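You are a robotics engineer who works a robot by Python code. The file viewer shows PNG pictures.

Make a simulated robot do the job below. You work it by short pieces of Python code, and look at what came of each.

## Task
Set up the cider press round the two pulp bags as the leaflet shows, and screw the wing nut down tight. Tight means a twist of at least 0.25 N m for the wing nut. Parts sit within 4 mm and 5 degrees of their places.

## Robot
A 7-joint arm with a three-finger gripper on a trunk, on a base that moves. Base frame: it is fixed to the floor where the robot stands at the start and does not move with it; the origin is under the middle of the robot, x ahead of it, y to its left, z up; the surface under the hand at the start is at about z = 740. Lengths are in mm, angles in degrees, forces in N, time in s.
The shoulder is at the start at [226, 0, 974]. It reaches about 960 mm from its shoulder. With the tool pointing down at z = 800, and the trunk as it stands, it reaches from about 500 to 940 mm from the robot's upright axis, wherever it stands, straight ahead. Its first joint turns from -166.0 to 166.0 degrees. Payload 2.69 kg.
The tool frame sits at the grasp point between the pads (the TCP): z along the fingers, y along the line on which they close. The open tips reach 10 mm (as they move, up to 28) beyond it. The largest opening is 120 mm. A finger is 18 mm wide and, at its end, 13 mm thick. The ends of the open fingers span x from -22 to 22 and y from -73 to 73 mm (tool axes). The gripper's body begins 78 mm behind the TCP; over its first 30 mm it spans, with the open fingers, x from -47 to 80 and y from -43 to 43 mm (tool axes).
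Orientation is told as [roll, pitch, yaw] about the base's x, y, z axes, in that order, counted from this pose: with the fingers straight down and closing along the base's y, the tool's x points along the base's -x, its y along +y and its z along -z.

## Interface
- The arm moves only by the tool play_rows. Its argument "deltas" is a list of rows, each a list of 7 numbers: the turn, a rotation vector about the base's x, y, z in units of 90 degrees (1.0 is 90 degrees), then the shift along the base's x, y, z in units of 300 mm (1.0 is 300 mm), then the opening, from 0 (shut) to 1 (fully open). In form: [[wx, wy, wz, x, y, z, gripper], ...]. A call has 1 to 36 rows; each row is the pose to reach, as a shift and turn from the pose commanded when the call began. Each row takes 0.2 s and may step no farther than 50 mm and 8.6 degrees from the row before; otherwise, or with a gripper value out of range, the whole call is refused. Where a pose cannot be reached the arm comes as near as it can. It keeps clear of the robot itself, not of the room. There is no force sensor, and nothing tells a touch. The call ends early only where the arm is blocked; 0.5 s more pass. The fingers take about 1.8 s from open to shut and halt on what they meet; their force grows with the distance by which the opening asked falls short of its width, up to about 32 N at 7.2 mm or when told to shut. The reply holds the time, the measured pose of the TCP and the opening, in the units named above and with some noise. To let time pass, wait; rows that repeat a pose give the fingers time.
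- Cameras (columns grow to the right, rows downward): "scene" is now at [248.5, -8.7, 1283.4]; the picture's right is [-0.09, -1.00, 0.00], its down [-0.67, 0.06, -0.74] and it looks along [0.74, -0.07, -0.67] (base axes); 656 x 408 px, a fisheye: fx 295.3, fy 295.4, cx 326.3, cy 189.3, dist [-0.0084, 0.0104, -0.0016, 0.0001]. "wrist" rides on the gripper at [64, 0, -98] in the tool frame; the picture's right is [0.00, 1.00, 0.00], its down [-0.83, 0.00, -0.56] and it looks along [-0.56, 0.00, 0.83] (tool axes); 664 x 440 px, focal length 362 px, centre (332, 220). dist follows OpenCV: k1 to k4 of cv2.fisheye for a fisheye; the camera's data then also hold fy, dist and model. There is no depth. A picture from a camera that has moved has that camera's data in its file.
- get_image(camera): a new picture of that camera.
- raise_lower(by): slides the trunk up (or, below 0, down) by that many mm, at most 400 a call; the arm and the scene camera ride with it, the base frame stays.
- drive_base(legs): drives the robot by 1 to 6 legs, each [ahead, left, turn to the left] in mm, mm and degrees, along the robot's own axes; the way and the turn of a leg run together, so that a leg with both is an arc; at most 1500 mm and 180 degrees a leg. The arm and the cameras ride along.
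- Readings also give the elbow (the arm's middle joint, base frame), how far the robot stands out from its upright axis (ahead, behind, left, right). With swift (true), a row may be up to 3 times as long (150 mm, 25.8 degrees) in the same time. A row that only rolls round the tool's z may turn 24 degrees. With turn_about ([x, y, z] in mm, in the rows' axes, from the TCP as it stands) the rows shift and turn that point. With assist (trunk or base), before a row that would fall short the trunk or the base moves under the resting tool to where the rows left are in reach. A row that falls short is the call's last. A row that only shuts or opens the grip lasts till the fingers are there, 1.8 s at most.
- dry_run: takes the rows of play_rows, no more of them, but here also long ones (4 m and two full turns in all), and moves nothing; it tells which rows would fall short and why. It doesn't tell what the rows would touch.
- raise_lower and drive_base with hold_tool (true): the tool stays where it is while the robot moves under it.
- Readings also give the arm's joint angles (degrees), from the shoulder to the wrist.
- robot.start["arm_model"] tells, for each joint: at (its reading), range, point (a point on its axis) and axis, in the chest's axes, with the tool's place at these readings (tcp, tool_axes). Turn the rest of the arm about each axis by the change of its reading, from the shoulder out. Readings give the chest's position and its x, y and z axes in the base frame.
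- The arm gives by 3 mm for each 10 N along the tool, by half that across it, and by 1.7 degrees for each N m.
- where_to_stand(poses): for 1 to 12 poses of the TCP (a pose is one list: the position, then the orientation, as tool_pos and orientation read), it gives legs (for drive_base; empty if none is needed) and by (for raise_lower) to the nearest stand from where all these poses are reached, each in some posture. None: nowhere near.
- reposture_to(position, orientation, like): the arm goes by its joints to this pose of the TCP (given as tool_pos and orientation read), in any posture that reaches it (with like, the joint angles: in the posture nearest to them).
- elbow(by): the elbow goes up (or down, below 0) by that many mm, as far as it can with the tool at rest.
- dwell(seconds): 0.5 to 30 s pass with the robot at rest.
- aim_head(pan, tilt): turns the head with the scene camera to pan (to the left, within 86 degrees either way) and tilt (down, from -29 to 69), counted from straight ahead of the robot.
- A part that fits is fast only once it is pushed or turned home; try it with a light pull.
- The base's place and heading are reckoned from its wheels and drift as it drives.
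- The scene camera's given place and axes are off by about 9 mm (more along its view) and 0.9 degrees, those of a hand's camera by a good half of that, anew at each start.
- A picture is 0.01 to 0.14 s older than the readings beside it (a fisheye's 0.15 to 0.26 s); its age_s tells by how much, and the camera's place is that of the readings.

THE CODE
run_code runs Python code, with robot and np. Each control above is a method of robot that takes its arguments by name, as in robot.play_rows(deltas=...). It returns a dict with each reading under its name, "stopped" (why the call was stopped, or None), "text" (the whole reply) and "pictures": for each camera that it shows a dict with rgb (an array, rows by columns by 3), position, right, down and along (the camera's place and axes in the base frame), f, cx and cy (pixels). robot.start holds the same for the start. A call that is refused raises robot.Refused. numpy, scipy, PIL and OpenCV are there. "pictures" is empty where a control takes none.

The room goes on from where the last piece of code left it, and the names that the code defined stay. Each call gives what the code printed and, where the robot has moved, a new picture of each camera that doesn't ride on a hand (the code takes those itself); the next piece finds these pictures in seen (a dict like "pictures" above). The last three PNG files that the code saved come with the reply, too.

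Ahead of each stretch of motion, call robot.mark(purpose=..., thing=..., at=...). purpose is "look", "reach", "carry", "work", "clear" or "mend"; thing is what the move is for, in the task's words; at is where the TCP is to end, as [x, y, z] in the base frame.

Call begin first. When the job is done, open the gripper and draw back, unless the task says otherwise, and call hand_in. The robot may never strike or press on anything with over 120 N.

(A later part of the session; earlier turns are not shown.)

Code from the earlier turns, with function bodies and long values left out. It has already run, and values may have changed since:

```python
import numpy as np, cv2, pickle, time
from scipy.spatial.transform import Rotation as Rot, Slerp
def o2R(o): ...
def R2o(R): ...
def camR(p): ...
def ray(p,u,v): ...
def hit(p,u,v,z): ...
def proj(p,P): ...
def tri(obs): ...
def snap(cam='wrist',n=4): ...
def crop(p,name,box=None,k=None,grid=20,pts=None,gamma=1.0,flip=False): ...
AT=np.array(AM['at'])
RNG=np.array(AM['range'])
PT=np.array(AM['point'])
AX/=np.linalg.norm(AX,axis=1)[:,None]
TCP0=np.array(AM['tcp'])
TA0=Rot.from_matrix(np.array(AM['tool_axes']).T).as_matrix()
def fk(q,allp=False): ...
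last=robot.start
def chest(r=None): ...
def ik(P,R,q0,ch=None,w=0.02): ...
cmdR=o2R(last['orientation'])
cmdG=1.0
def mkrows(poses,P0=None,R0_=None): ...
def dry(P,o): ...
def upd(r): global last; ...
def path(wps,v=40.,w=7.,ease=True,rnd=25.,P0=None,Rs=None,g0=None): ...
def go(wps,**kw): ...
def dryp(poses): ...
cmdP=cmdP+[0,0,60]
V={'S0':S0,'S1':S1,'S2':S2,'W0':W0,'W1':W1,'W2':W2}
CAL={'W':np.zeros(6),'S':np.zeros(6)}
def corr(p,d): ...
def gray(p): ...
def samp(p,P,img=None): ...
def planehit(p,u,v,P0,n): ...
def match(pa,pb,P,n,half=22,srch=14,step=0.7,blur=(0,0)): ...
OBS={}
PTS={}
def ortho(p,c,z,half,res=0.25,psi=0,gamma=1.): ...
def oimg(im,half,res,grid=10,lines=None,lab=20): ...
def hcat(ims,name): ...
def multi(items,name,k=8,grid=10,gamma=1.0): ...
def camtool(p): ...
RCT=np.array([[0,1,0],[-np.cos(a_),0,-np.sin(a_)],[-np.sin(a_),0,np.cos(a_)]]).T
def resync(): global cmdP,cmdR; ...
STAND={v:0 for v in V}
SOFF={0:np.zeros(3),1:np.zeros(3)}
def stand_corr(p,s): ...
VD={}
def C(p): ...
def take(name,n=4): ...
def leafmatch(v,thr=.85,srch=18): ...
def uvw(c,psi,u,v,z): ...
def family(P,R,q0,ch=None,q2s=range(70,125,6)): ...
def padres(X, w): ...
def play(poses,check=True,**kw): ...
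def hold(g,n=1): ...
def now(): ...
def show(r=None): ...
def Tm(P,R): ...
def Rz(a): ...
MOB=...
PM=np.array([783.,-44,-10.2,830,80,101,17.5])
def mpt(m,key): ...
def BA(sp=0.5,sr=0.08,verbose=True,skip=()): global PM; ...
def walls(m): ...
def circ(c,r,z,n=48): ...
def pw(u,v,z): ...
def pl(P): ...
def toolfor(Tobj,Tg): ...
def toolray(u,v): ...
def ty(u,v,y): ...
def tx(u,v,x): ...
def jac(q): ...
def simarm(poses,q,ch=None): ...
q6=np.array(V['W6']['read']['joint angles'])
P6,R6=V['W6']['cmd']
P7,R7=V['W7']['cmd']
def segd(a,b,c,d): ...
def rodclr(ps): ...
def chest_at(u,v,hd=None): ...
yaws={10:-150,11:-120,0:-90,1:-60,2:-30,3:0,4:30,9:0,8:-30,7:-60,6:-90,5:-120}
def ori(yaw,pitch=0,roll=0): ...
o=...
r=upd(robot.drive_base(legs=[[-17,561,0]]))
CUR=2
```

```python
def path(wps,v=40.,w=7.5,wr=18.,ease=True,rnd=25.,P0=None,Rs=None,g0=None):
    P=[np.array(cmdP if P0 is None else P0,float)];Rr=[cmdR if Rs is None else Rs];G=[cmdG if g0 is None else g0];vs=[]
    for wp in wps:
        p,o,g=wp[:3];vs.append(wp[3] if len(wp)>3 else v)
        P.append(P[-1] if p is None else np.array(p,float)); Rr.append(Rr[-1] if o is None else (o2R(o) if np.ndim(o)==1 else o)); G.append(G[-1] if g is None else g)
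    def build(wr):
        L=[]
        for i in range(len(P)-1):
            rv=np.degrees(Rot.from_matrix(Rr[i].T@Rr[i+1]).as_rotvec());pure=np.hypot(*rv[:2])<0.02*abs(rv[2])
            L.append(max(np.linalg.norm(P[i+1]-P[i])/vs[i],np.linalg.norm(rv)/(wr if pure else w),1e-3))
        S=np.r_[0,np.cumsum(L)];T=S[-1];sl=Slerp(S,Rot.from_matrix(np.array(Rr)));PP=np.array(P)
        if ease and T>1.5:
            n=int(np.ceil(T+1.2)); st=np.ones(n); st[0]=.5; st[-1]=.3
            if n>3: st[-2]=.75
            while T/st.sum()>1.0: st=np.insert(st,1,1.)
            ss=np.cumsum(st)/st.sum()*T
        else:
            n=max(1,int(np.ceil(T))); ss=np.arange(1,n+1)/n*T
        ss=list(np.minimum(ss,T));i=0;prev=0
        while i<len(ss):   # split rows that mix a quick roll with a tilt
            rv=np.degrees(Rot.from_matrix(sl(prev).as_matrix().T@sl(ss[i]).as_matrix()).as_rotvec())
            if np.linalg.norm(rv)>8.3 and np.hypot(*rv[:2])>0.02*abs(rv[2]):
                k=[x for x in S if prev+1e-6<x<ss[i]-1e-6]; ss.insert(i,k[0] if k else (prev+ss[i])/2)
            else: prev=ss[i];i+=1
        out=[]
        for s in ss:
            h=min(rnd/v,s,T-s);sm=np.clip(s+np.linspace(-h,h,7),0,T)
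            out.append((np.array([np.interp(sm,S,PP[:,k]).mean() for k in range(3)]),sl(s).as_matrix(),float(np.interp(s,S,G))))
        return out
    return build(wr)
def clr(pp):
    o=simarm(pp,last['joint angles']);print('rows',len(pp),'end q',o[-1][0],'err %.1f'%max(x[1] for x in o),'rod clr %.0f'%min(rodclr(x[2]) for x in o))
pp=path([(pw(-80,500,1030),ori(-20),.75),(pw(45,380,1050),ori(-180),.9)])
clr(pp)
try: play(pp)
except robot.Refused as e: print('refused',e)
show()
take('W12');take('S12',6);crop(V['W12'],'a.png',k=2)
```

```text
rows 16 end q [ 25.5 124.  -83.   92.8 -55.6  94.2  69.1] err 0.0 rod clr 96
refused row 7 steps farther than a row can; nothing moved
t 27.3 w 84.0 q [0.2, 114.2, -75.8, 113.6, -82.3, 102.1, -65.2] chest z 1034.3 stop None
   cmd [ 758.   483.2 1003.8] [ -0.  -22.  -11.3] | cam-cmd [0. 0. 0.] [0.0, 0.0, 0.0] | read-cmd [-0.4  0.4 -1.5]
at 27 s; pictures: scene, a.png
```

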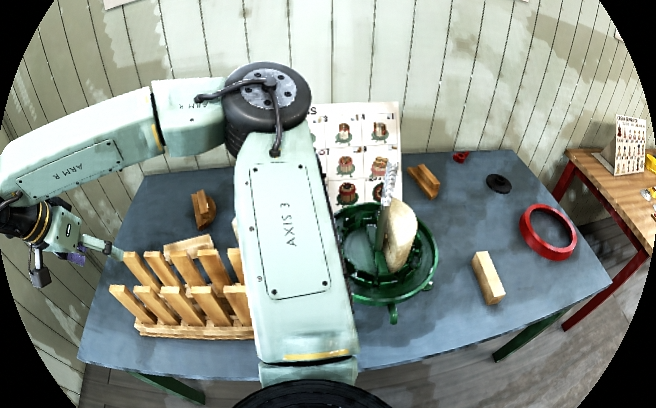

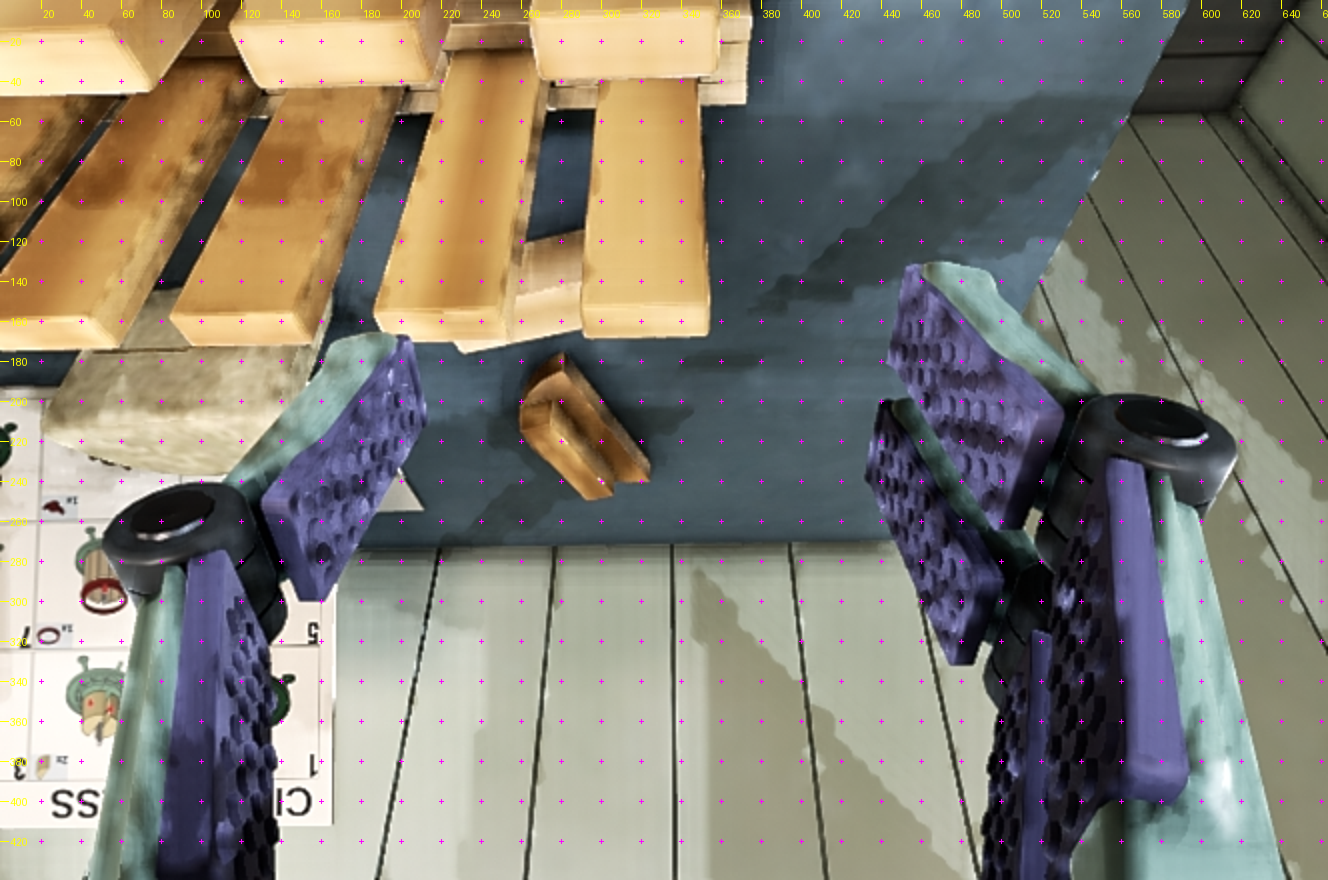

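```python
path.__defaults__=(40.,8.3,8.3,True,25.,None,None,None)
pp=path([(pw(-70,490,1030),ori(-45),.75),(pw(45,380,1050),ori(-180),.9)])
clr(pp);play(pp);show()
take('W12');take('S12',6);crop(V['W12'],'a.png',k=2)
```

```text
rows 24 end q [ 25.5 123.6 -82.7  92.8 -55.9  94.5  69.3] err 0.1 rod clr 97
t 32.4 w 107.1 q [23.8, 115.5, -76.0, 92.8, -63.0, 101.2, 73.4] chest z 1034.2 stop None
   cmd [ 879.2  321.9 1050. ] [  0.    0.  170.5] | cam-cmd [-1.5 -0.6 -0.8] [0.26, 0.07, 0.06] | read-cmd [-0.4 -0.2 -1.7]
at 32 s; pictures: scene, a.png
```

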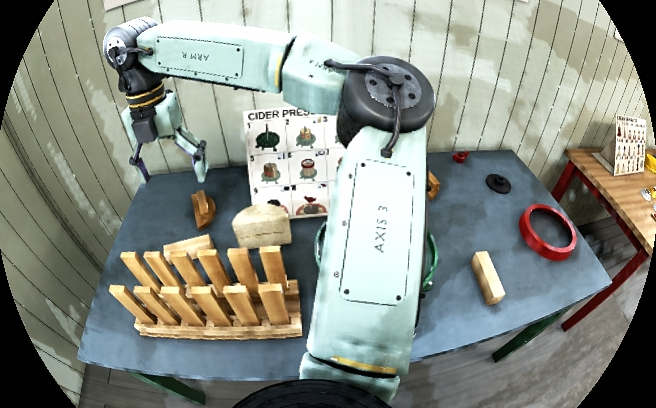

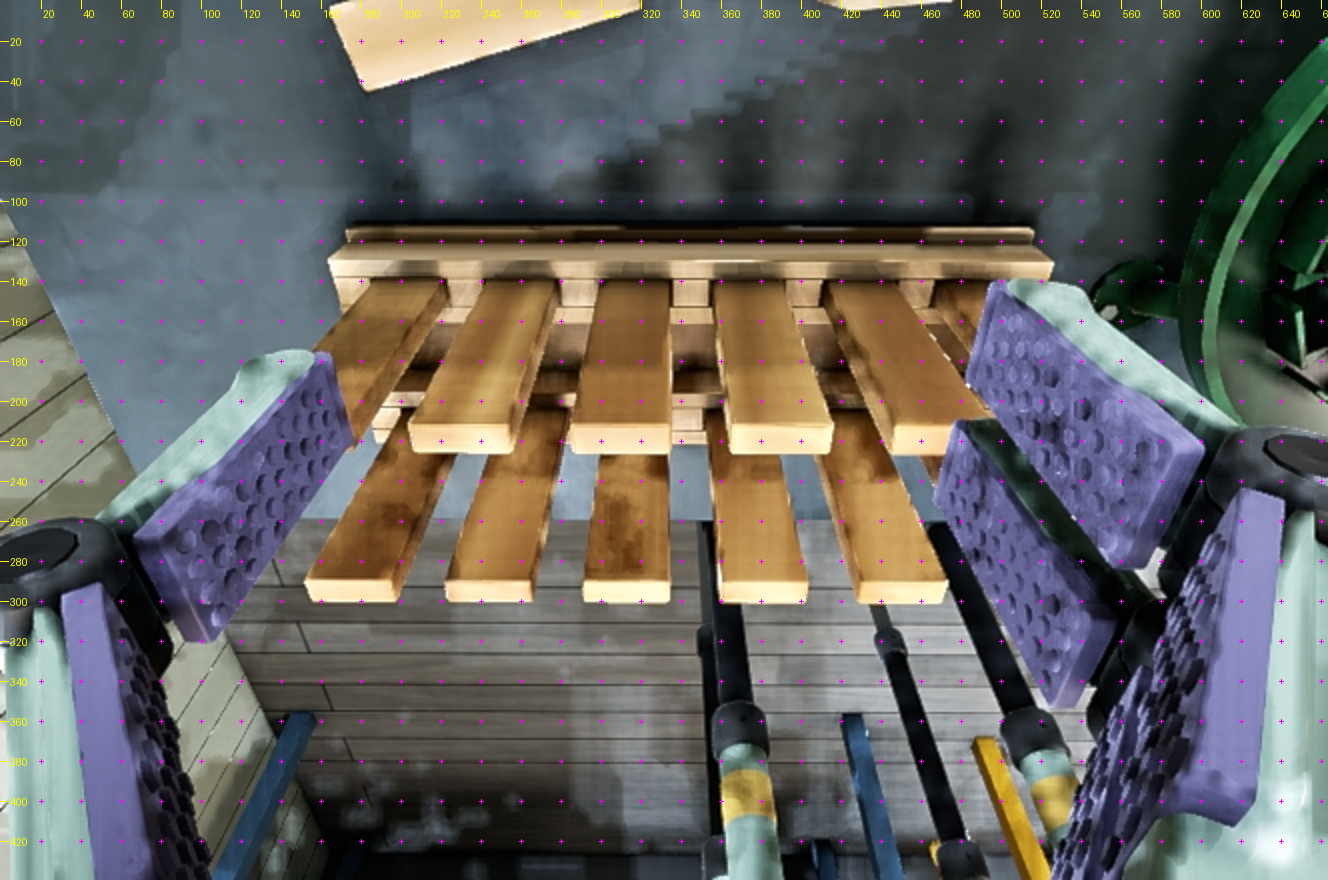

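```python
pp=path([(pw(122,282,965),ori(-266,22),.72)])
clr(pp);play(pp);show()
take('W13');take('S13',6);crop(V['W13'],'a.png',k=2)
crop(V['W12'],'b.png',(140,195,490,310),k=4,grid=10)
crop(V['W11'],'c.png',(0,0,380,185),k=4,grid=10)
```

```text
rows 13 end q [  20.7  122.5 -102.2   88.   -69.1   99.   145.5] err 0.1 rod clr 86
t 35.4 w 87.4 q [21.5, 118.3, -97.2, 88.0, -73.2, 103.2, 147.0] chest z 1032.9 stop None
   cmd [939.  212.5 965. ] [ 0.  22.  84.5] | cam-cmd [-0.3 -1.1 -0.3] [0.07, 0.1, 0.14] | read-cmd [ 0.1  1.  -2.1]
at 35 s; pictures: scene, a.png, b.png, c.png
```

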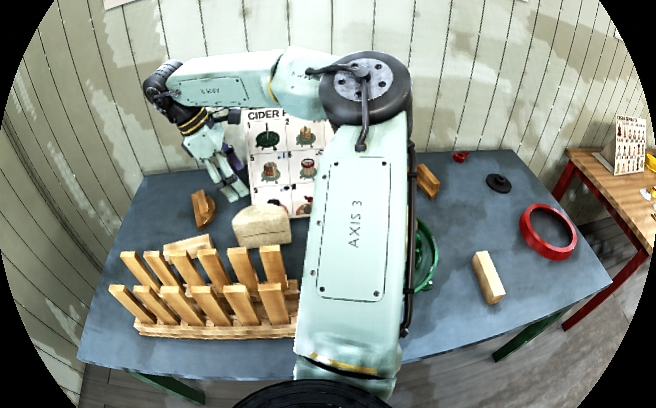

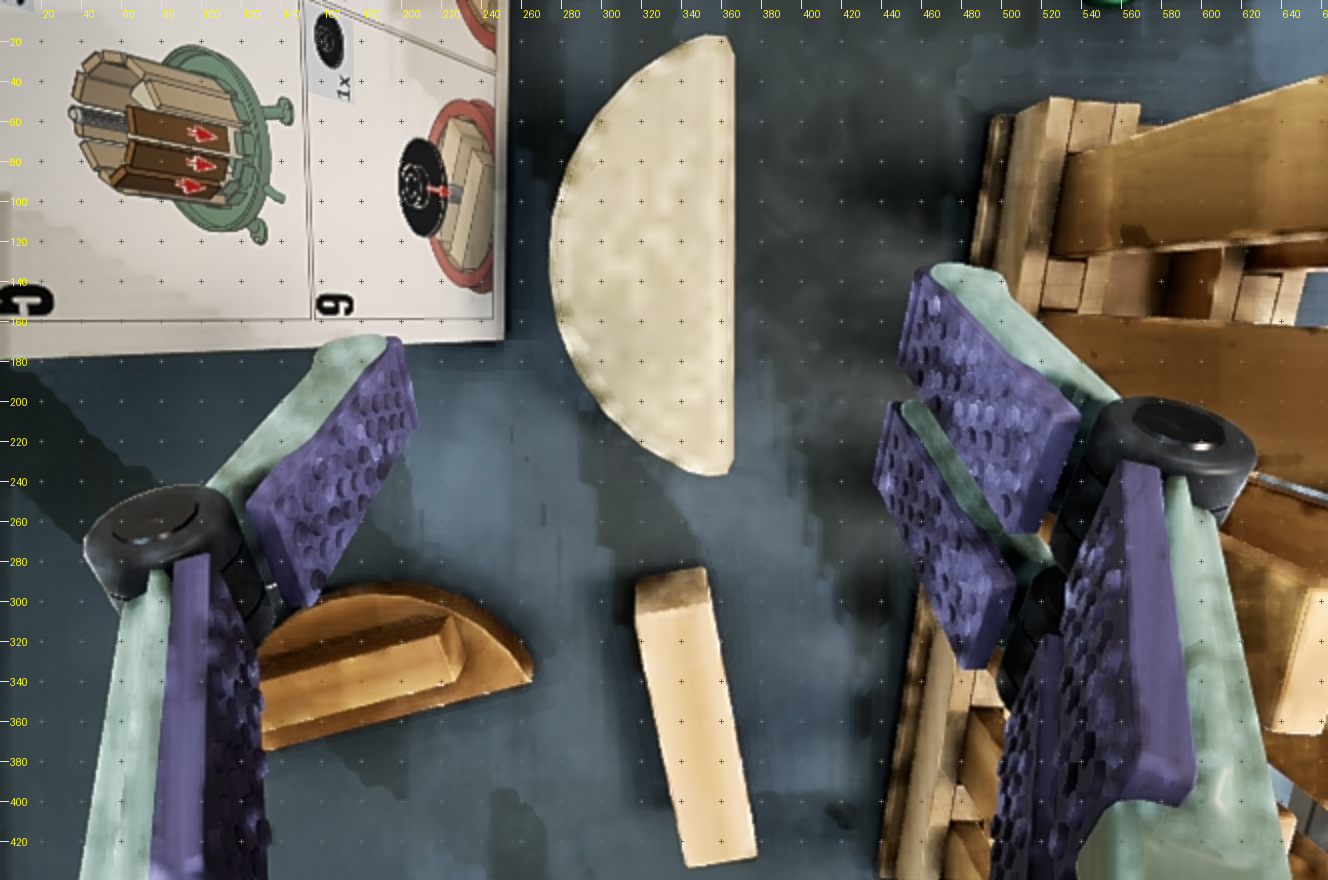

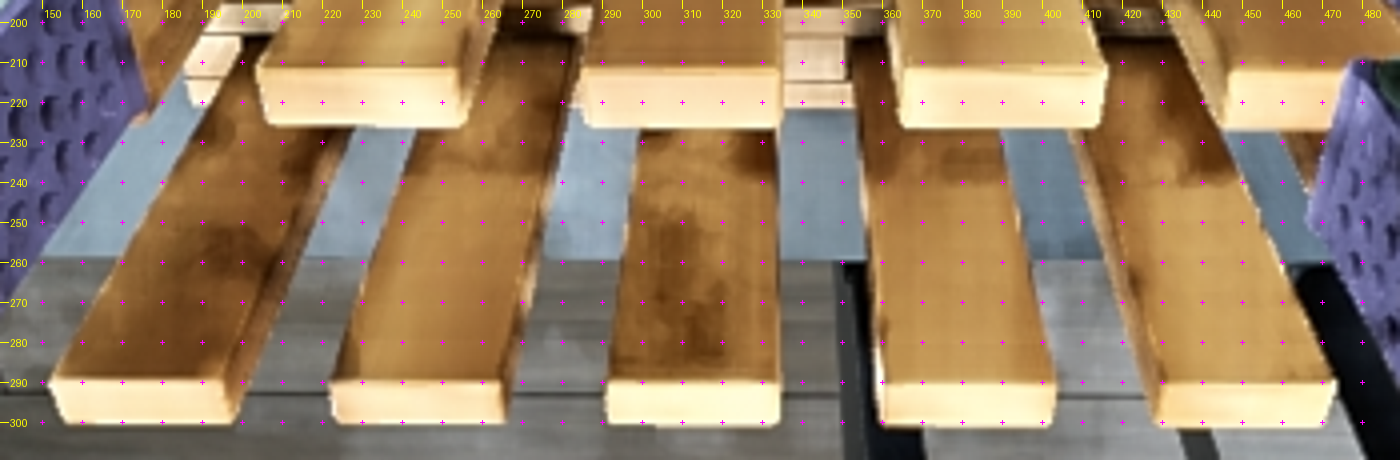

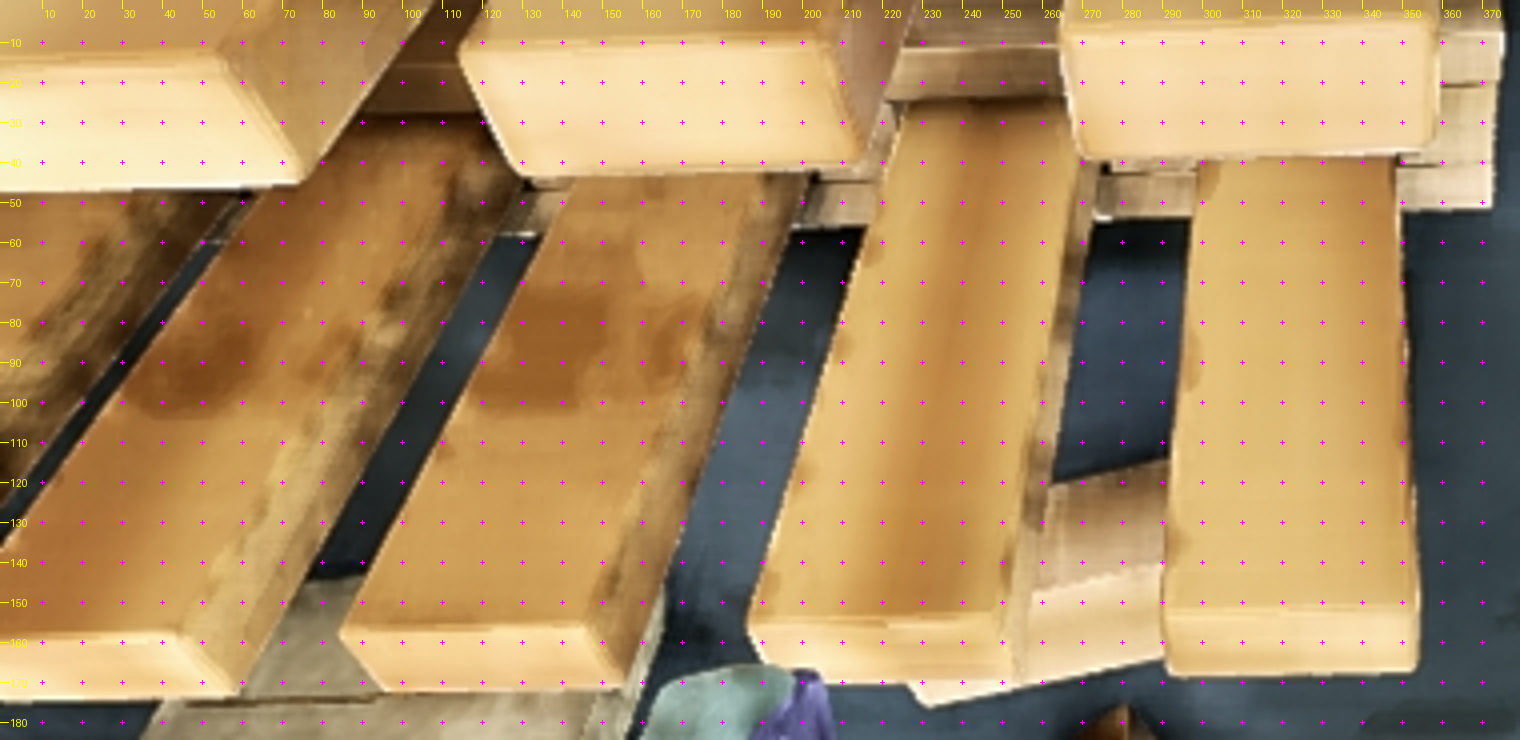

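```python
multi([(V['W11'],(250,168,335,256),None,7),(V['W13'],(120,280,275,385),None,6)],'a.png',gamma=.8)
multi([(V['W13'],(305,275,390,440),None,5),(V['W12'],(155,0,330,55),None,6)],'b.png')
multi([(V['S12'],(466,245,512,310),None,11),(V['S11'],(402,158,446,204),None,11),(V['S12'],(186,184,222,234),None,11)],'c.png')
```

```text
at 35 s; pictures: a.png, b.png, c.png
```

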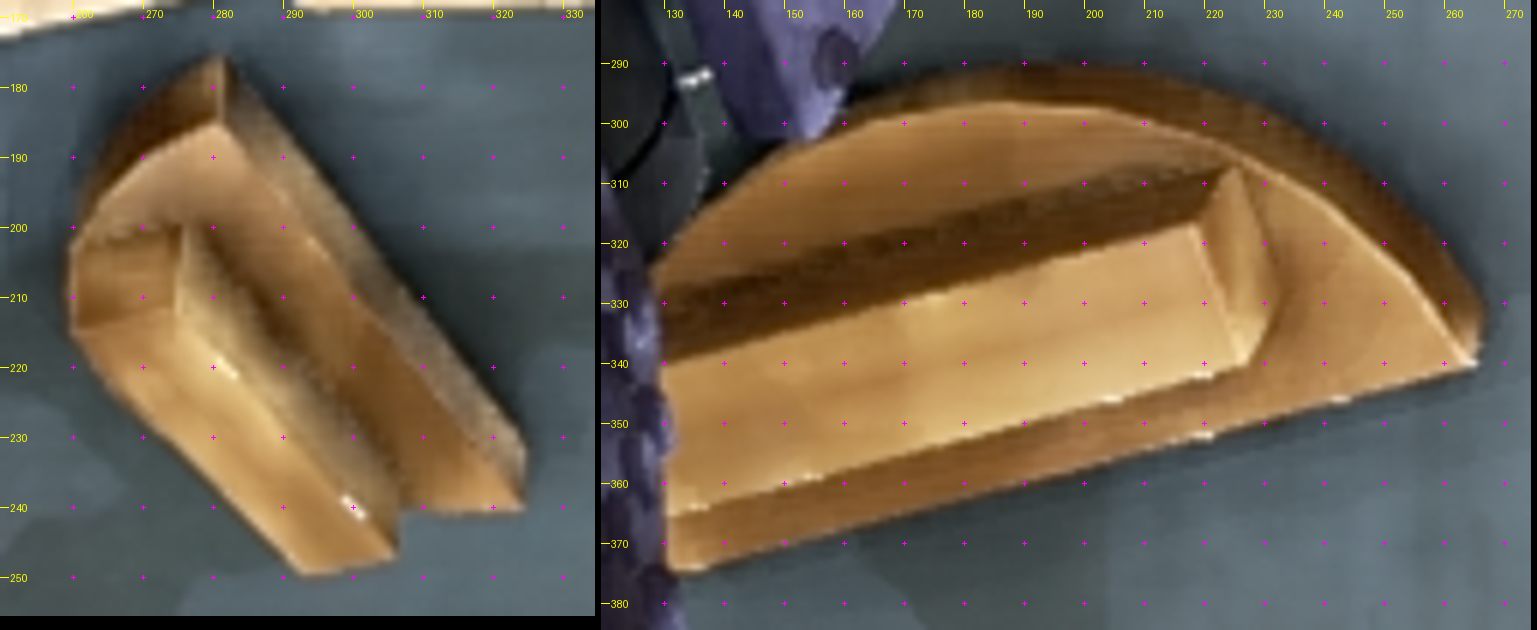

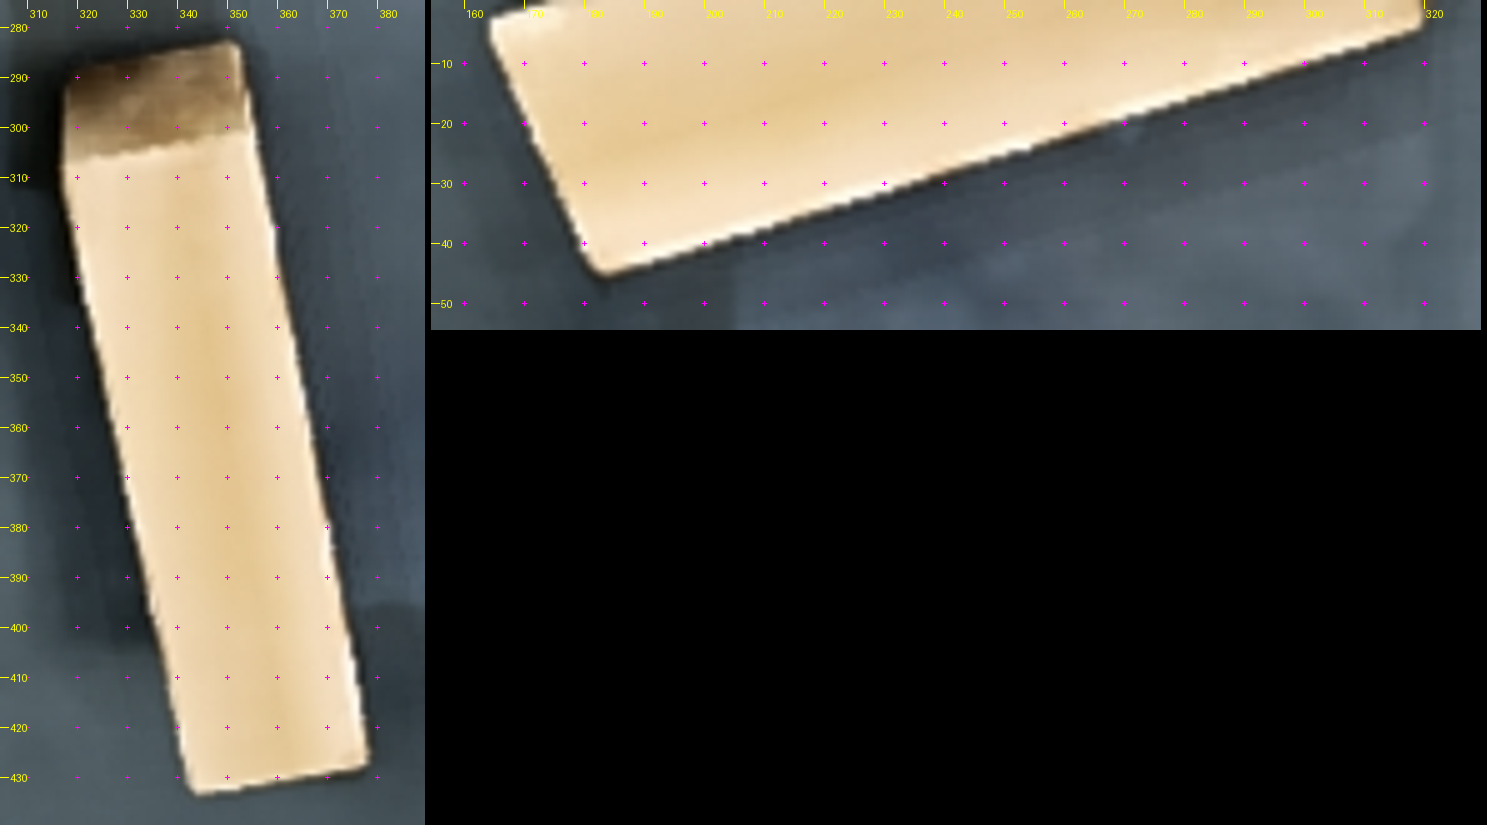

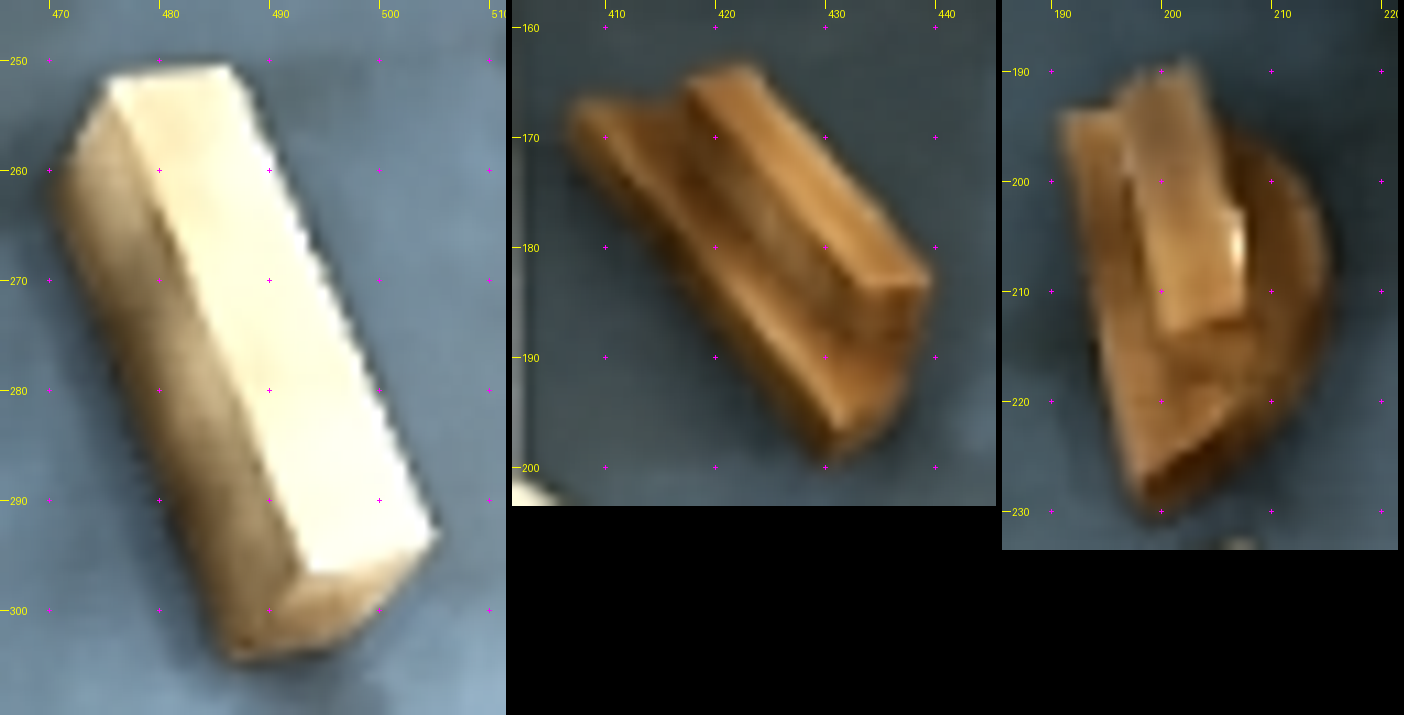

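```python
def add(v,**kw):
    for n,uv in kw.items(): OBS.setdefault(n,{})[v]=uv
add('W11',B5nr=(290,152),B5nl=(354.5,151),B5fr=(291.5,168.6),B5fl=(353.8,167.8),B4nr=(185.8,154.3),B4nl=(249.5,153.3),B4fl=(254.5,170.3),B3nr=(83.8,156.5),B3nl=(146,155.5),B3fr=(95.5,172.8),B3fl=(156,171.8),B2nl=(43.3,157.7),B2fl=(58.7,173.7),F5nr=(264.3,7),F5nl=(360,5),F5fr=(269.5,39.7),F5fl=(358.5,38),F4nr=(113.5,10.5),F4nl=(206.5,8.5),F4fr=(128.5,43.8),F4fl=(215.5,41.8),F3nl=(54,12),F3fl=(75,45.5),
  kRF=(231,176.5),qNL=(274.5,212.3),qNR=(259.5,214.8),qFL=(306.7,247.3),qFR=(292.5,250),qNT=(281.2,185),qFT=(324.7,240.6))
add('W12',F5fl=(151.3,289),F5fr=(195.8,289.3),F5nl=(155.2,300.2),F5nr=(198.5,300.3),F4fl=(221.4,289.4),F4fr=(265,289.5),F4nl=(223.3,300.4),F4nr=(266.5,300.5),F3fl=(290.3,289.7),F3fr=(334.4,289.8),F3nl=(291.2,300.7),F3nr=(334.3,300.8),F2fl=(359.5,289.8),F2fr=(403.6,290),F2nl=(359,300.9),F2nr=(402.3,301),F1fl=(429.3,290),F1fr=(473.8,290.2),F1nl=(427,301),F1nr=(470.5,301.2),
  B4fl=(203.5,211),B4fr=(254,211),B4nl=(206.5,225.8),B4nr=(256,226),B3fl=(284.3,211.3),B3fr=(335,211.4),B3nl=(285.7,226.1),B3nr=(335,226.3),B2fl=(364.5,211.5),B2fr=(416.3,211.7),B2nl=(364,226.3),B2nr=(414.3,226.5),B1fl=(446.5,211.8),B1nl=(444,226.6),kLN=(182,46.3),kLF=(163.5,2.7),kRN=(320.5,4))
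add('W13',kRF=(316.7,306.7),kRN=(354.8,301.3),kLF=(342.8,434),kLN=(379,428.2),qNL=(227,340.5),qNR=(219,316.5),qNT=(265.3,340.5))
add('S12',qNL=(200.2,213.8),qNR=(207.8,212),qFL=(195.5,191.3),qFR=(203,189),qNT=(197.7,227.2),qFT=(190.7,193.4),bFL=(475.3,251.5),bFR=(486.4,250.4),bNL=(493.6,296.8),bNR=(505.5,293.3))
add('S11',pFL=(417,165),pFR=(423.4,163.3),pNL=(433.3,183.9),pNR=(439.9,183),pFT=(406.5,166.5),pNT=(431.2,196.8))
for v in('W10','W11','W13','S11','S13'): leafmatch(v,thr=.88,srch=18)
def padres(X,w):
    old=np.array([2.32,-2.37,-1.69,0.26,0.07,0.04]);d=w-old
    sh=RCT@(d[:3]+np.cross(np.radians(d[3:]),[0,-8,135]))   # how the pads' measured place moves with the calibration
    return np.array([(w[0]+134*np.radians(w[4])-2.5)/0.25,(3.1+sh[0])/0.4,(5.2+sh[2]-9)/1.5])
t=time.time();_=BA();print(time.time()-t)
for n in PTS:
    if n[0] in 'BFkqpb':print(n,pl(PTS[n]),end='; ')
```

```text
W10 9 leaflet matches
W11 3 leaflet matches
W13 1 leaflet matches
S11 7 leaflet matches
S13 6 leaflet matches
W [2.42, -1.9, -0.28, 0.15, 0.08, 0.24] [0.34, 1.14, 1.29, 0.08, 0.09, 0.07]
S [3.27, 1.73, 3.51, 0.49, -0.26, 0.27] [1.36, 2.11, 1.3, 0.14, 0.11, 0.08]
{0: [-0.34, 4.33, -0.07], 1: [0.08, -0.3, -0.26], 2: [0.0, 0.0, 0.0]} [1.22, 1.38, 0.19, 1.39, 1.47, 0.2]
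PM [773.57, -46.34, -9.9, 837.55, 77.63, 97.83, 17.16] [1.45, 1.46, 0.21, 1.86, 0.27, 0.34, 0.08]
S0  n26 rms 0.22 max 0.82 bBR [0.11, -0.25, 0.02, 0.12, 0.07, 0.01]
S1  n26 rms 0.22 max 0.93 bNL [0.25, -0.44, 0.06, 0.18, 0.07, -0.04]
S11  n13 rms 0.33 max 0.89 pFT [-0.6, 0.17, -0.19, -0.07, -0.13, -0.06]
S12  n10 rms 0.28 max 0.60 qNR [-0.1, 0.38, 0.26, -0.12, 0.01, 0.21]
S13  n6 rms 0.10 max 0.14 L7 [-0.3, 0.19, -0.03, -0.08, -0.17, -0.02]
S2  n25 rms 0.11 max 0.27 pNR [0.12, -0.19, 0.03, 0.08, 0.06, 0.03]
S3  n33 rms 0.24 max 0.85 bFL [0.17, 0.07, -0.09, -0.01, -0.02, -0.02]
S4  n1 rms 0.10 max 0.13 wash [0.09, 0.03, -0.01, -0.01, 0.04, 0.0]
W0  n15 rms 0.23 max 0.45 L3 [-0.26, 0.29, 0.09, -0.01, -0.01, -0.01]
W1  n18 rms 0.17 max 0.43 pNL | model rms 0.48 max 1.87 i3a [0.64, -0.19, 0.04, 0.04, 0.11, -0.02]
W10  n9 rms 0.10 max 0.27 L19 [-0.23, 0.36, 0.01, -0.08, -0.07, 0.0]
W11  n29 rms 0.14 max 0.45 B3nr [0.02, -0.56, 0.08, 0.02, 0.0, -0.01]
W12  n22 rms 0.32 max 0.88 F4nr [0.06, 0.48, -0.25, -0.1, -0.01, 0.04]
W13  n8 rms 1.45 max 4.62 L3 [1.26, 0.85, 4.17, -0.13, 0.11, 0.11]
W2  n27 rms 0.12 max 0.67 L3 [-0.23, -0.13, -0.4, 0.03, -0.08, 0.04]
W4  n1 rms 0.07 max 0.10 wash [0.02, -0.28, -0.1, 0.04, 0.01, -0.02]
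W7  n7 rms 0.24 max 0.62 wash | model rms 0.48 max 1.36 i8a [0.09, -0.3, 0.77, -0.01, -0.02, -0.04]
W8  | model rms 0.41 max 0.77 i9a [0.15, 0.45, -0.23, -0.02, 0.02, -0.04]
19.108556509017944
bNR [-163.  -281.7  789.8]; bNL [-160.8 -248.8  788.4]; bFR [ -33.6 -291.2  787.7]; bFL [ -31.9 -256.9  788.5]; bBR [-162.  -281.9  745.8]; bBL [-161.4 -248.9  748.9]; pNR [ 236.3 -266.3  783.9]; pNL [ 231.1 -242.8  784.4]; pFR [ 336.4 -248.   784.7]; pFL [ 331.9 -224.2  784.4]; pFT [ 351.9 -200.1  762.8]; pNT [ 202.1 -227.1  763.1]; B4nr [-54.  435.6 918.3]; B4nl [-54.  473.  918.6]; B4fl [-40.1 472.9 919.1]; B3nr [-53.8 375.3 918.2]; B3nl [-53.9 412.5 918.6]; B3fr [-40.2 374.9 918.7]; B3fl [-40.3 412.5 918.9]; B2nl [-54.  352.1 918.7]; B2fl [-40.3 352.4 919. ]; F5nr [-134.2  495.8  919. ]; F5nl [-134.1  533.5  919.4]; F5fr [-120.9  495.6  918.8]; F5fl [-120.7  533.4  919.1]; F4nr [-134.3  435.7  918.6]; F4nl [-134.3  473.1  919.2]; F4fr [-120.8  435.2  918.9]; F4fl [-120.8  472.7  919.2]; F3nl [-134.6  412.4  919.3]; F3fl [-120.9  412.4  919.4]; kRF [117.9 397.3 784.1]; qNL [195.4 436.6 781.4]; qNR [203.1 414.7 779.8]; qFL [292.  472.5 781.4]; qFR [299.7 449.1 781.5]; qNT [165.1 447.8 758.6]; qFT [309.5 500.1 759.1]; kLN [ 52.  514.  785.5]; kLF [ 85.7 521.8 786.3]; kRN [ 85.9 387.5 789.5];
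at 35 s; pictures: none, as the robot has not moved
```

```python
def BA(sp=0.5,sr=0.08,verbose=True,only=None):
    global PM
    names=[n for n in OBS if len(OBS[n])>1]
    vs=sorted({v for n in names for v in OBS[n]}|set(MOB));st=[s for s in SOFF if s!=CUR]
    X0=np.array([tri([(C(v),*uv) for v,uv in OBS[n].items()])[0] for n in names])
    idx={v:np.array([i for i,n in enumerate(names) if v in OBS[n]],int) for v in vs};uv={v:np.array([OBS[names[i]][v] for i in idx[v]],float).reshape(-1,2) for v in vs}
    mk={v:np.array([(k[0]=='i',int(k[1:-1]),1 if k[-1]=='b' else -1) for k in MOB[v]],float) for v in MOB};muv={v:np.array(list(MOB[v].values()),float) for v in MOB}
    def mp(m,K):
        a=np.radians(m[2]+30*K[:,1]);r=np.where(K[:,0]>0,m[4],m[5]);t=K[:,2]*m[6]
        return np.c_[m[0]+r*np.cos(a)-t*np.sin(a),m[1]+r*np.sin(a)+t*np.cos(a),np.full(len(a),m[3])]
    nv=len(vs);o1=12+6*nv;o2=o1+3*len(st);o3=o2+7
    def fv(x,k):
        v=vs[k];d=x[12+6*k:18+6*k];so=np.zeros(3) if STAND[v]==CUR else x[o1+3*st.index(STAND[v]):][:3]
        p=stand_corr(corr(V[v],(x[:6] if v[0]=='W' else x[6:12])+d),so)
        r=[((proj(p,x[o3:].reshape(-1,3)[idx[v]].reshape(-1,3))-uv[v])/.35).ravel(),d[:3]/sp,d[3:]/sr]
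        if v in MOB: r.append(((proj(p,mp(x[o2:o3],mk[v]))-muv[v])/.5).ravel())
        return np.concatenate(r)
    f0=lambda x:np.concatenate([x[:3]/3,x[3:6]/.4,x[6:9]/6,x[9:12]/.7,(x[o1:o2].reshape(-1,3)/[15,15,1.5]).ravel(),padres(None,x[:6])])
    f=lambda x:np.concatenate([f0(x)]+[fv(x,k) for k in range(nv)])
    def J(x):
        blocks=[];h=1e-4
        def num(fn,cols):
            r0=fn(x);B=np.zeros((len(r0),len(x)))
            for c in cols: y=x.copy();y[c]+=h;B[:,c]=(fn(y)-r0)/h
            return B,r0
        blocks.append(num(f0,list(range(12))+list(range(o1,o2)))[0])
        for k,v in enumerate(vs):
            cols=list(range(6) if v[0]=='W' else range(6,12))+list(range(12+6*k,18+6*k))
            if STAND[v]!=CUR: a=o1+3*st.index(STAND[v]);cols+=[a,a+1,a+2]
            if v in MOB: cols+=list(range(o2,o3))
            B,r0=num(lambda y:fv(y,k),cols);n=len(idx[v])
            for a in range(3):
                y=x.copy();y[o3+a::3]+=h;d=(fv(y,k)-r0)/h
                B[np.arange(2*n),o3+3*np.repeat(idx[v],2)+a]=d[:2*n]
            blocks.append(B)
        return np.vstack(blocks)
    x=np.r_[CAL['W'],CAL['S'],np.ravel([VD.get(v,np.zeros(6)) for v in vs]),np.ravel([SOFF[k] for k in st]),PM,X0.ravel()]
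    for it in range(10):
        r=f(x);w=(1+(r/1.5)**2)**-.25;A=J(x)*w[:,None];H=A.T@A+1e-6*np.eye(len(x));dx=np.linalg.solve(H,-A.T@(r*w));x=x+dx
        if abs(dx).max()<.01:break
    sd=np.sqrt(np.diag(np.linalg.inv(H)))
    CAL['W']=x[:6];CAL['S']=x[6:12];PTS.update(dict(zip(names,x[o3:].reshape(-1,3))));SOFF[CUR]=np.zeros(3);PM=x[o2:o3]
    for i,k in enumerate(st):SOFF[k]=x[o1+3*i:o1+3*i+3]
    for k,v in enumerate(vs):VD[v]=x[12+6*k:18+6*k]
    R2=lambda a:np.round(a,2).tolist()
    print('W',R2(x[:6]),R2(sd[:6]));print('S',R2(x[6:12]),R2(sd[6:12]));print({k:R2(v) for k,v in SOFF.items()},R2(sd[o1:o2]));print('PM',R2(PM),R2(sd[o2:o3]))
    if verbose:
        for k,v in enumerate(vs):
            if only and v not in only: continue
            t=''
            if len(idx[v]):
                e=proj(C(v),np.array([PTS[names[i]] for i in idx[v]]))-uv[v];t+=' n%d rms %.2f max %.2f %s'%(len(e),np.sqrt((e**2).mean()),abs(e).max(),names[idx[v][abs(e).max(1).argmax()]])
            if v in MOB:
                e=proj(C(v),mp(PM,mk[v]))-muv[v];t+=' | model rms %.2f max %.2f %s'%(np.sqrt((e**2).mean()),abs(e).max(),list(MOB[v])[abs(e).max(1).argmax()])
            print(v,t,R2(VD[v]))
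sv=OBS['L3'].pop('W13')
BA(only=['W11','W12','W13','S11','S12','S13','W10'])
for n in OBS:
    if 'W13' in OBS[n]: print(n,{v:np.round(proj(C(v),PTS[n])[0]-OBS[n][v],1).tolist() for v in OBS[n]},pl(PTS[n]))
print('L3',sv,proj(C('W13'),PTS['L3']))
print(V['W13']['age_s'],V['W13']['position'],robot.get_image(camera='wrist')['pictures']['wrist']['position'])
```

```text
W [2.16, -1.48, 1.33, 0.16, 0.13, 0.13] [0.3, 0.74, 0.96, 0.07, 0.08, 0.06]
S [3.92, 1.06, 3.86, 0.55, -0.26, 0.14] [1.23, 1.77, 1.09, 0.12, 0.1, 0.07]
{0: [2.84, -2.02, -0.04], 1: [3.52, -6.48, -0.22], 2: [0.0, 0.0, 0.0]} [1.02, 1.04, 0.15, 1.18, 1.12, 0.16]
PM [778.58, -52.69, -9.75, 835.98, 77.82, 98.06, 17.2] [1.22, 1.11, 0.17, 1.41, 0.25, 0.31, 0.07]
S11  n13 rms 0.23 max 0.69 pFT [-0.16, -0.0, -0.01, 0.01, -0.03, -0.05]
S12  n10 rms 0.27 max 0.69 qNT [-0.05, 0.02, 0.09, -0.02, -0.01, 0.01]
S13  n6 rms 0.08 max 0.22 L7 [0.07, -0.01, 0.02, 0.0, 0.03, -0.0]
W10  n9 rms 0.07 max 0.16 L8 [-0.17, 0.17, -0.03, -0.04, -0.05, -0.0]
W11  n29 rms 0.14 max 0.45 B3nr [-0.4, -0.49, 0.21, -0.0, 0.01, 0.0]
W12  n22 rms 0.32 max 0.88 F4nr [-0.19, 0.07, -1.19, 0.01, -0.03, 0.04]
W13  n7 rms 0.15 max 0.36 kRN [0.34, 0.06, 0.01, -0.01, 0.05, 0.02]
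kRF {'W11': [-0.2, -0.1], 'W13': [-0.1, 0.1]} [114.1 402.1 784.2]
qNL {'W11': [0.1, -0.0], 'W13': [0.1, -0.1], 'S12': [-0.0, -0.3]} [192.  441.4 781.5]
qNR {'W11': [0.3, 0.1], 'W13': [0.2, -0.1], 'S12': [0.2, -0.6]} [199.8 419.5 779.8]
qNT {'W11': [-0.3, -0.2], 'W13': [-0.2, 0.1], 'S12': [-0.7, 0.2]} [161.5 452.6 758.8]
kLN {'W12': [-0.0, -0.1], 'W13': [0.1, -0.0]} [ 47.5 519.8 784.8]
kLF {'W12': [0.0, 0.2], 'W13': [-0.3, 0.0]} [ 81.4 527.5 785.9]
kRN {'W12': [-0.0, -0.3], 'W13': [0.4, -0.0]} [ 81.3 393.4 786.6]
L3 [217.6  93.4] [[218.4  93.7]]
0.02 [ 936.8  188.7 1079.5] [ 936.8  188.7 1079.5]
at 35 s; pictures: none, as the robot has not moved
```

```python
OBS['L3']['W13']=sv
BA(verbose=False)
oimg(ortho(C('W13'),pw(120,265,0),848,(50,80),.16,PM[2]),(50,80),.16).save('a.png')
print(pl(now()[0]),R2o(now()[1])-[0,0,PM[2]])
print('first bag top z check',[pl(hit(C('W10'),*uv,z)) for uv,z in(((520,134.5),741),((640,127),741))])
```

```text
W [2.16, -1.44, 1.35, 0.15, 0.13, 0.13] [0.3, 0.72, 0.94, 0.07, 0.08, 0.06]
S [3.95, 0.95, 3.82, 0.56, -0.26, 0.14] [1.23, 1.75, 1.09, 0.12, 0.1, 0.07]
{0: [2.99, -2.11, -0.07], 1: [3.69, -6.58, -0.25], 2: [0.0, 0.0, 0.0]} [0.93, 0.99, 0.13, 1.08, 1.06, 0.14]
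PM [778.83, -52.8, -9.78, 835.99, 77.83, 98.07, 17.21] [1.03, 1.05, 0.15, 1.38, 0.25, 0.31, 0.07]
[112.7 287.5 964.7] [ 0.1 21.9 94.5]
first bag top z check [array([ 99.9, 193.2, 741. ]), array([ 91.6, 328.7, 741. ])]
at 35 s; pictures: a.png
```

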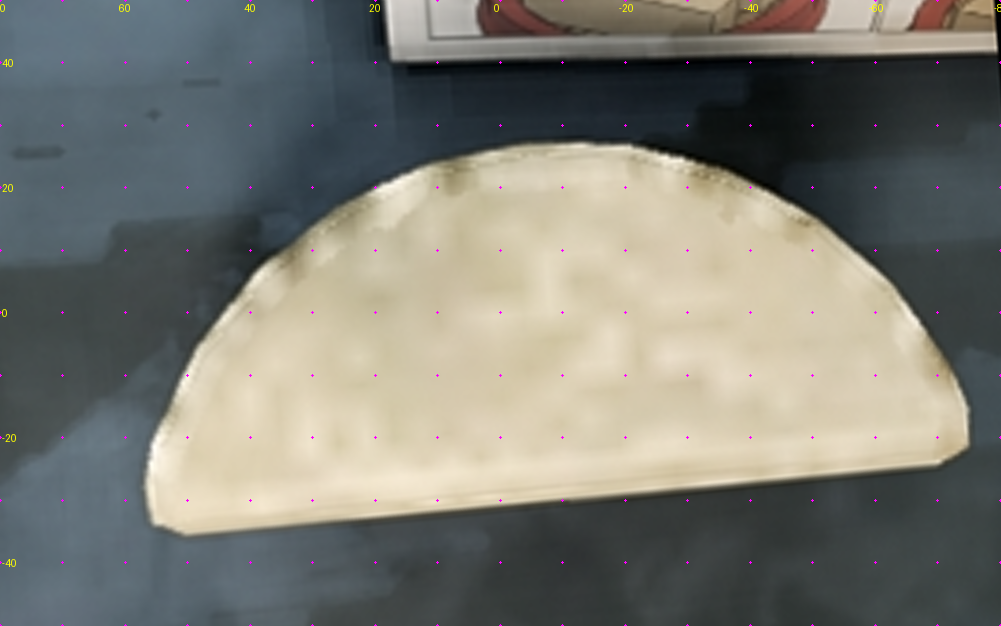

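```python
Tbag=Tm(pw(89.7,254.8,739.5),Rz(PM[2]+95.3))
G=(Tbag@[42,-26.8,98.5,1])[:3];RG=ori(95.3,22)
off=np.array([-0.3,-1.1,-0.3])
pp=path([(G+[0,0,45]-off+(Tbag[:3,0]*4),RG,.68),(G-off,RG,.68,22)],v=35)
clr(pp);play(pp);show();take('W14')
play(hold(0.0));show();take('W15')
Tg=np.linalg.inv(Tm(*now()))@Tbag
hcat([oimg(ortho(C(v),pw(120,265,0),846,(50,80),.25,PM[2]),(50,80),.25) for v in('W14','W15')],'b.png')
crop(V['W15'],'a.png',k=2)
```

```text
rows 6 end q [  18.7  108.9 -105.5   91.9  -81.3   94.1  152.4] err 0.0 rod clr 42
t 36.8 w 82.3 q [18.6, 108.4, -105.1, 91.8, -81.7, 94.7, 152.6] chest z 1033.3 stop None
   cmd [940.8 223.9 838.3] [ 0.  22.  85.5] | cam-cmd [ 0.2  0.2 -0.7] [-0.1, 0.19, 0.24] | read-cmd [ 0.4  1.4 -1.8]
t 38.2 w 54.1 q [18.5, 108.3, -105.1, 91.5, -81.5, 94.8, 152.7] chest z 1033.3 stop None
   cmd [940.8 223.9 838.3] [ 0.  22.  85.5] | cam-cmd [ 0.2  0.5 -0.7] [-0.07, 0.32, -0.0] | read-cmd [ 0.4  1.7 -1.7]
at 38 s; pictures: scene, b.png, a.png
```

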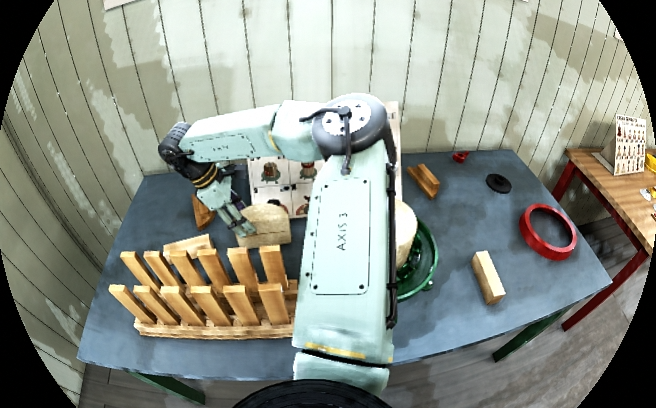

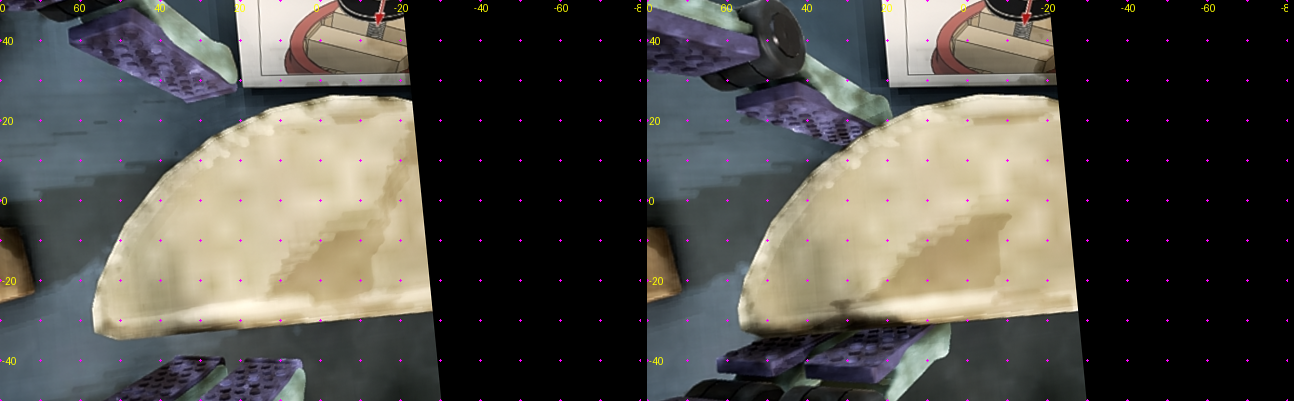

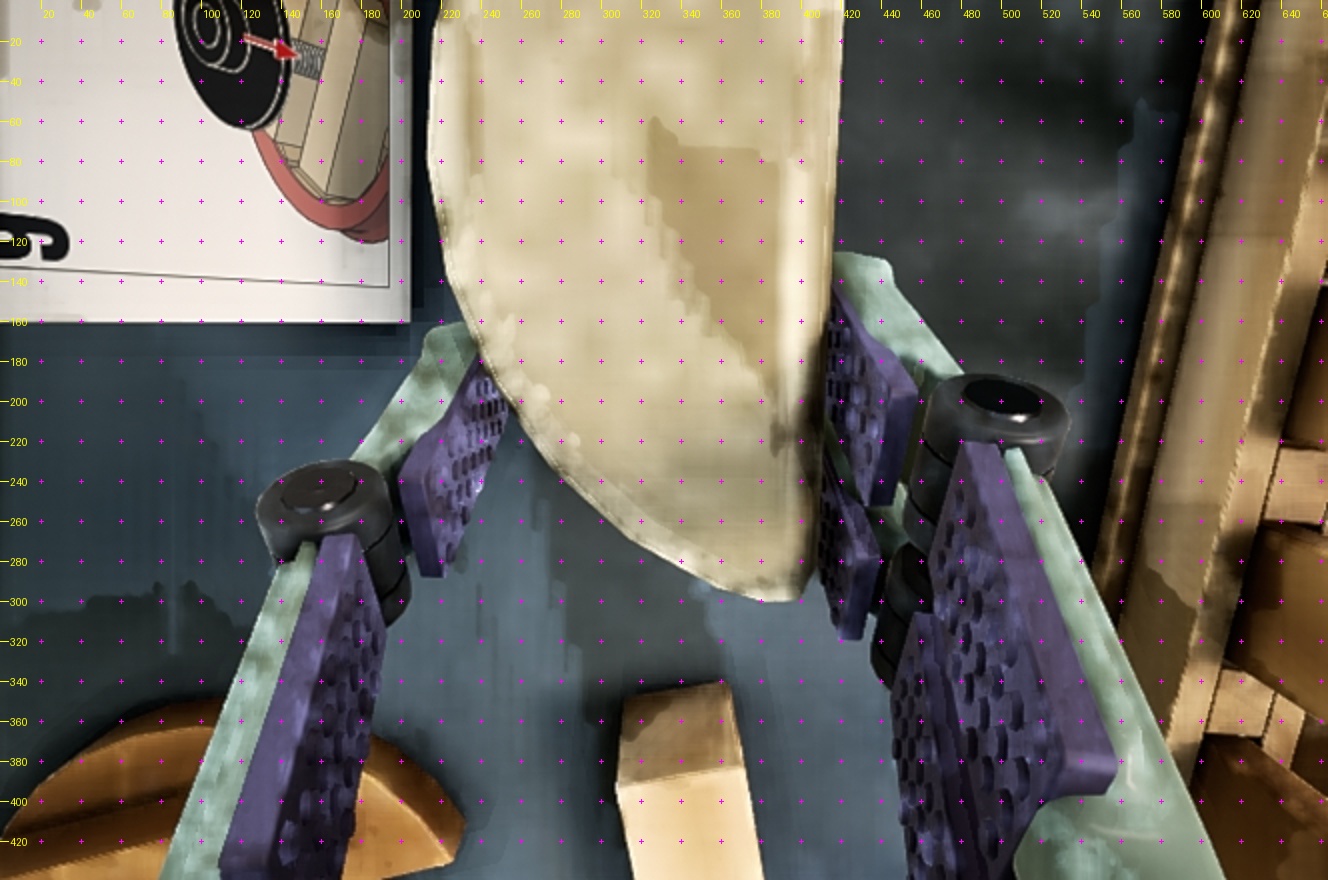

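```python
robot.mark(purpose='carry',thing='left pulp bag',at=pw(-42,40,908).tolist())
def bagL(u,v,z): return toolfor(Tm(pw(u,v,z),Rz(PM[2]+180)),Tg)
P,R=bagL(0,21,850);print(pl(P),R2o(R))
pp=path([(cmdP+[0,0,130],None,0),(pw(70,170,1015),ori(135,22),0),(P+Rz(PM[2])@[0,50,55],R,0),(P,R,0,25)],v=40,rnd=35)
clr(pp)
# nearest approach of the bag's outline to the first back stave and to the leaflet
bagpts=np.array([[x,y,z,1] for x,y in[(-67,0),(67,0),(0,0),(0,-59),(-45,-43),(45,-43)] for z in(0,50,107)]).T
for Pp,Rp,g in pp[::2]:
    X=np.array([pl(x[:3]) for x in (Tm(Pp,Rp)@Tg@bagpts).T]);print(X.min(0),X.max(0),'stave %.0f'%np.min(np.linalg.norm(np.maximum(0,abs(X-[-50,218,830])-[7,19,90]),axis=1)),'axis %.0f'%np.hypot(X[:,0],X[:,1]).min())
```

```text
[-43.6  48.2 948.1] [  0.3  22.1 170.3]
rows 18 end q [ 91.   93.4 -65.1 138.6 -85.4  89.   47.7] err 0.1 rod clr 47
[ 83.4 187.5 759.7] [148.9 321.2 867.1] stave 134 axis 211
[ 83.2 187.1 838.6] [148.7 320.8 946.1] stave 134 axis 210
[ 69.3 153.2 881.7] [144.5 282.7 989.2] stave 122 axis 186
[ 48.6 104.7 901.1] [ 144.7  223.  1008.5] stave 92 axis 159
[ 24.9  72.1 914.6] [ 137.4  179.2 1022. ] stave 78 axis 139
[-12.8  66.7 911.5] [ 108.6  153.6 1018.7] stave 81 axis 107
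[-48.9  68.5 907.3] [  83.6  137.  1014.3] stave 74 axis 80
[-67.   55.2 887.6] [ 67.  114.2 994.6] stave 95 axis 55
[-67.   26.  855.5] [ 67.   85.  962.5] stave 122 axis 26
at 38 s; pictures: none, as the robot has not moved
```

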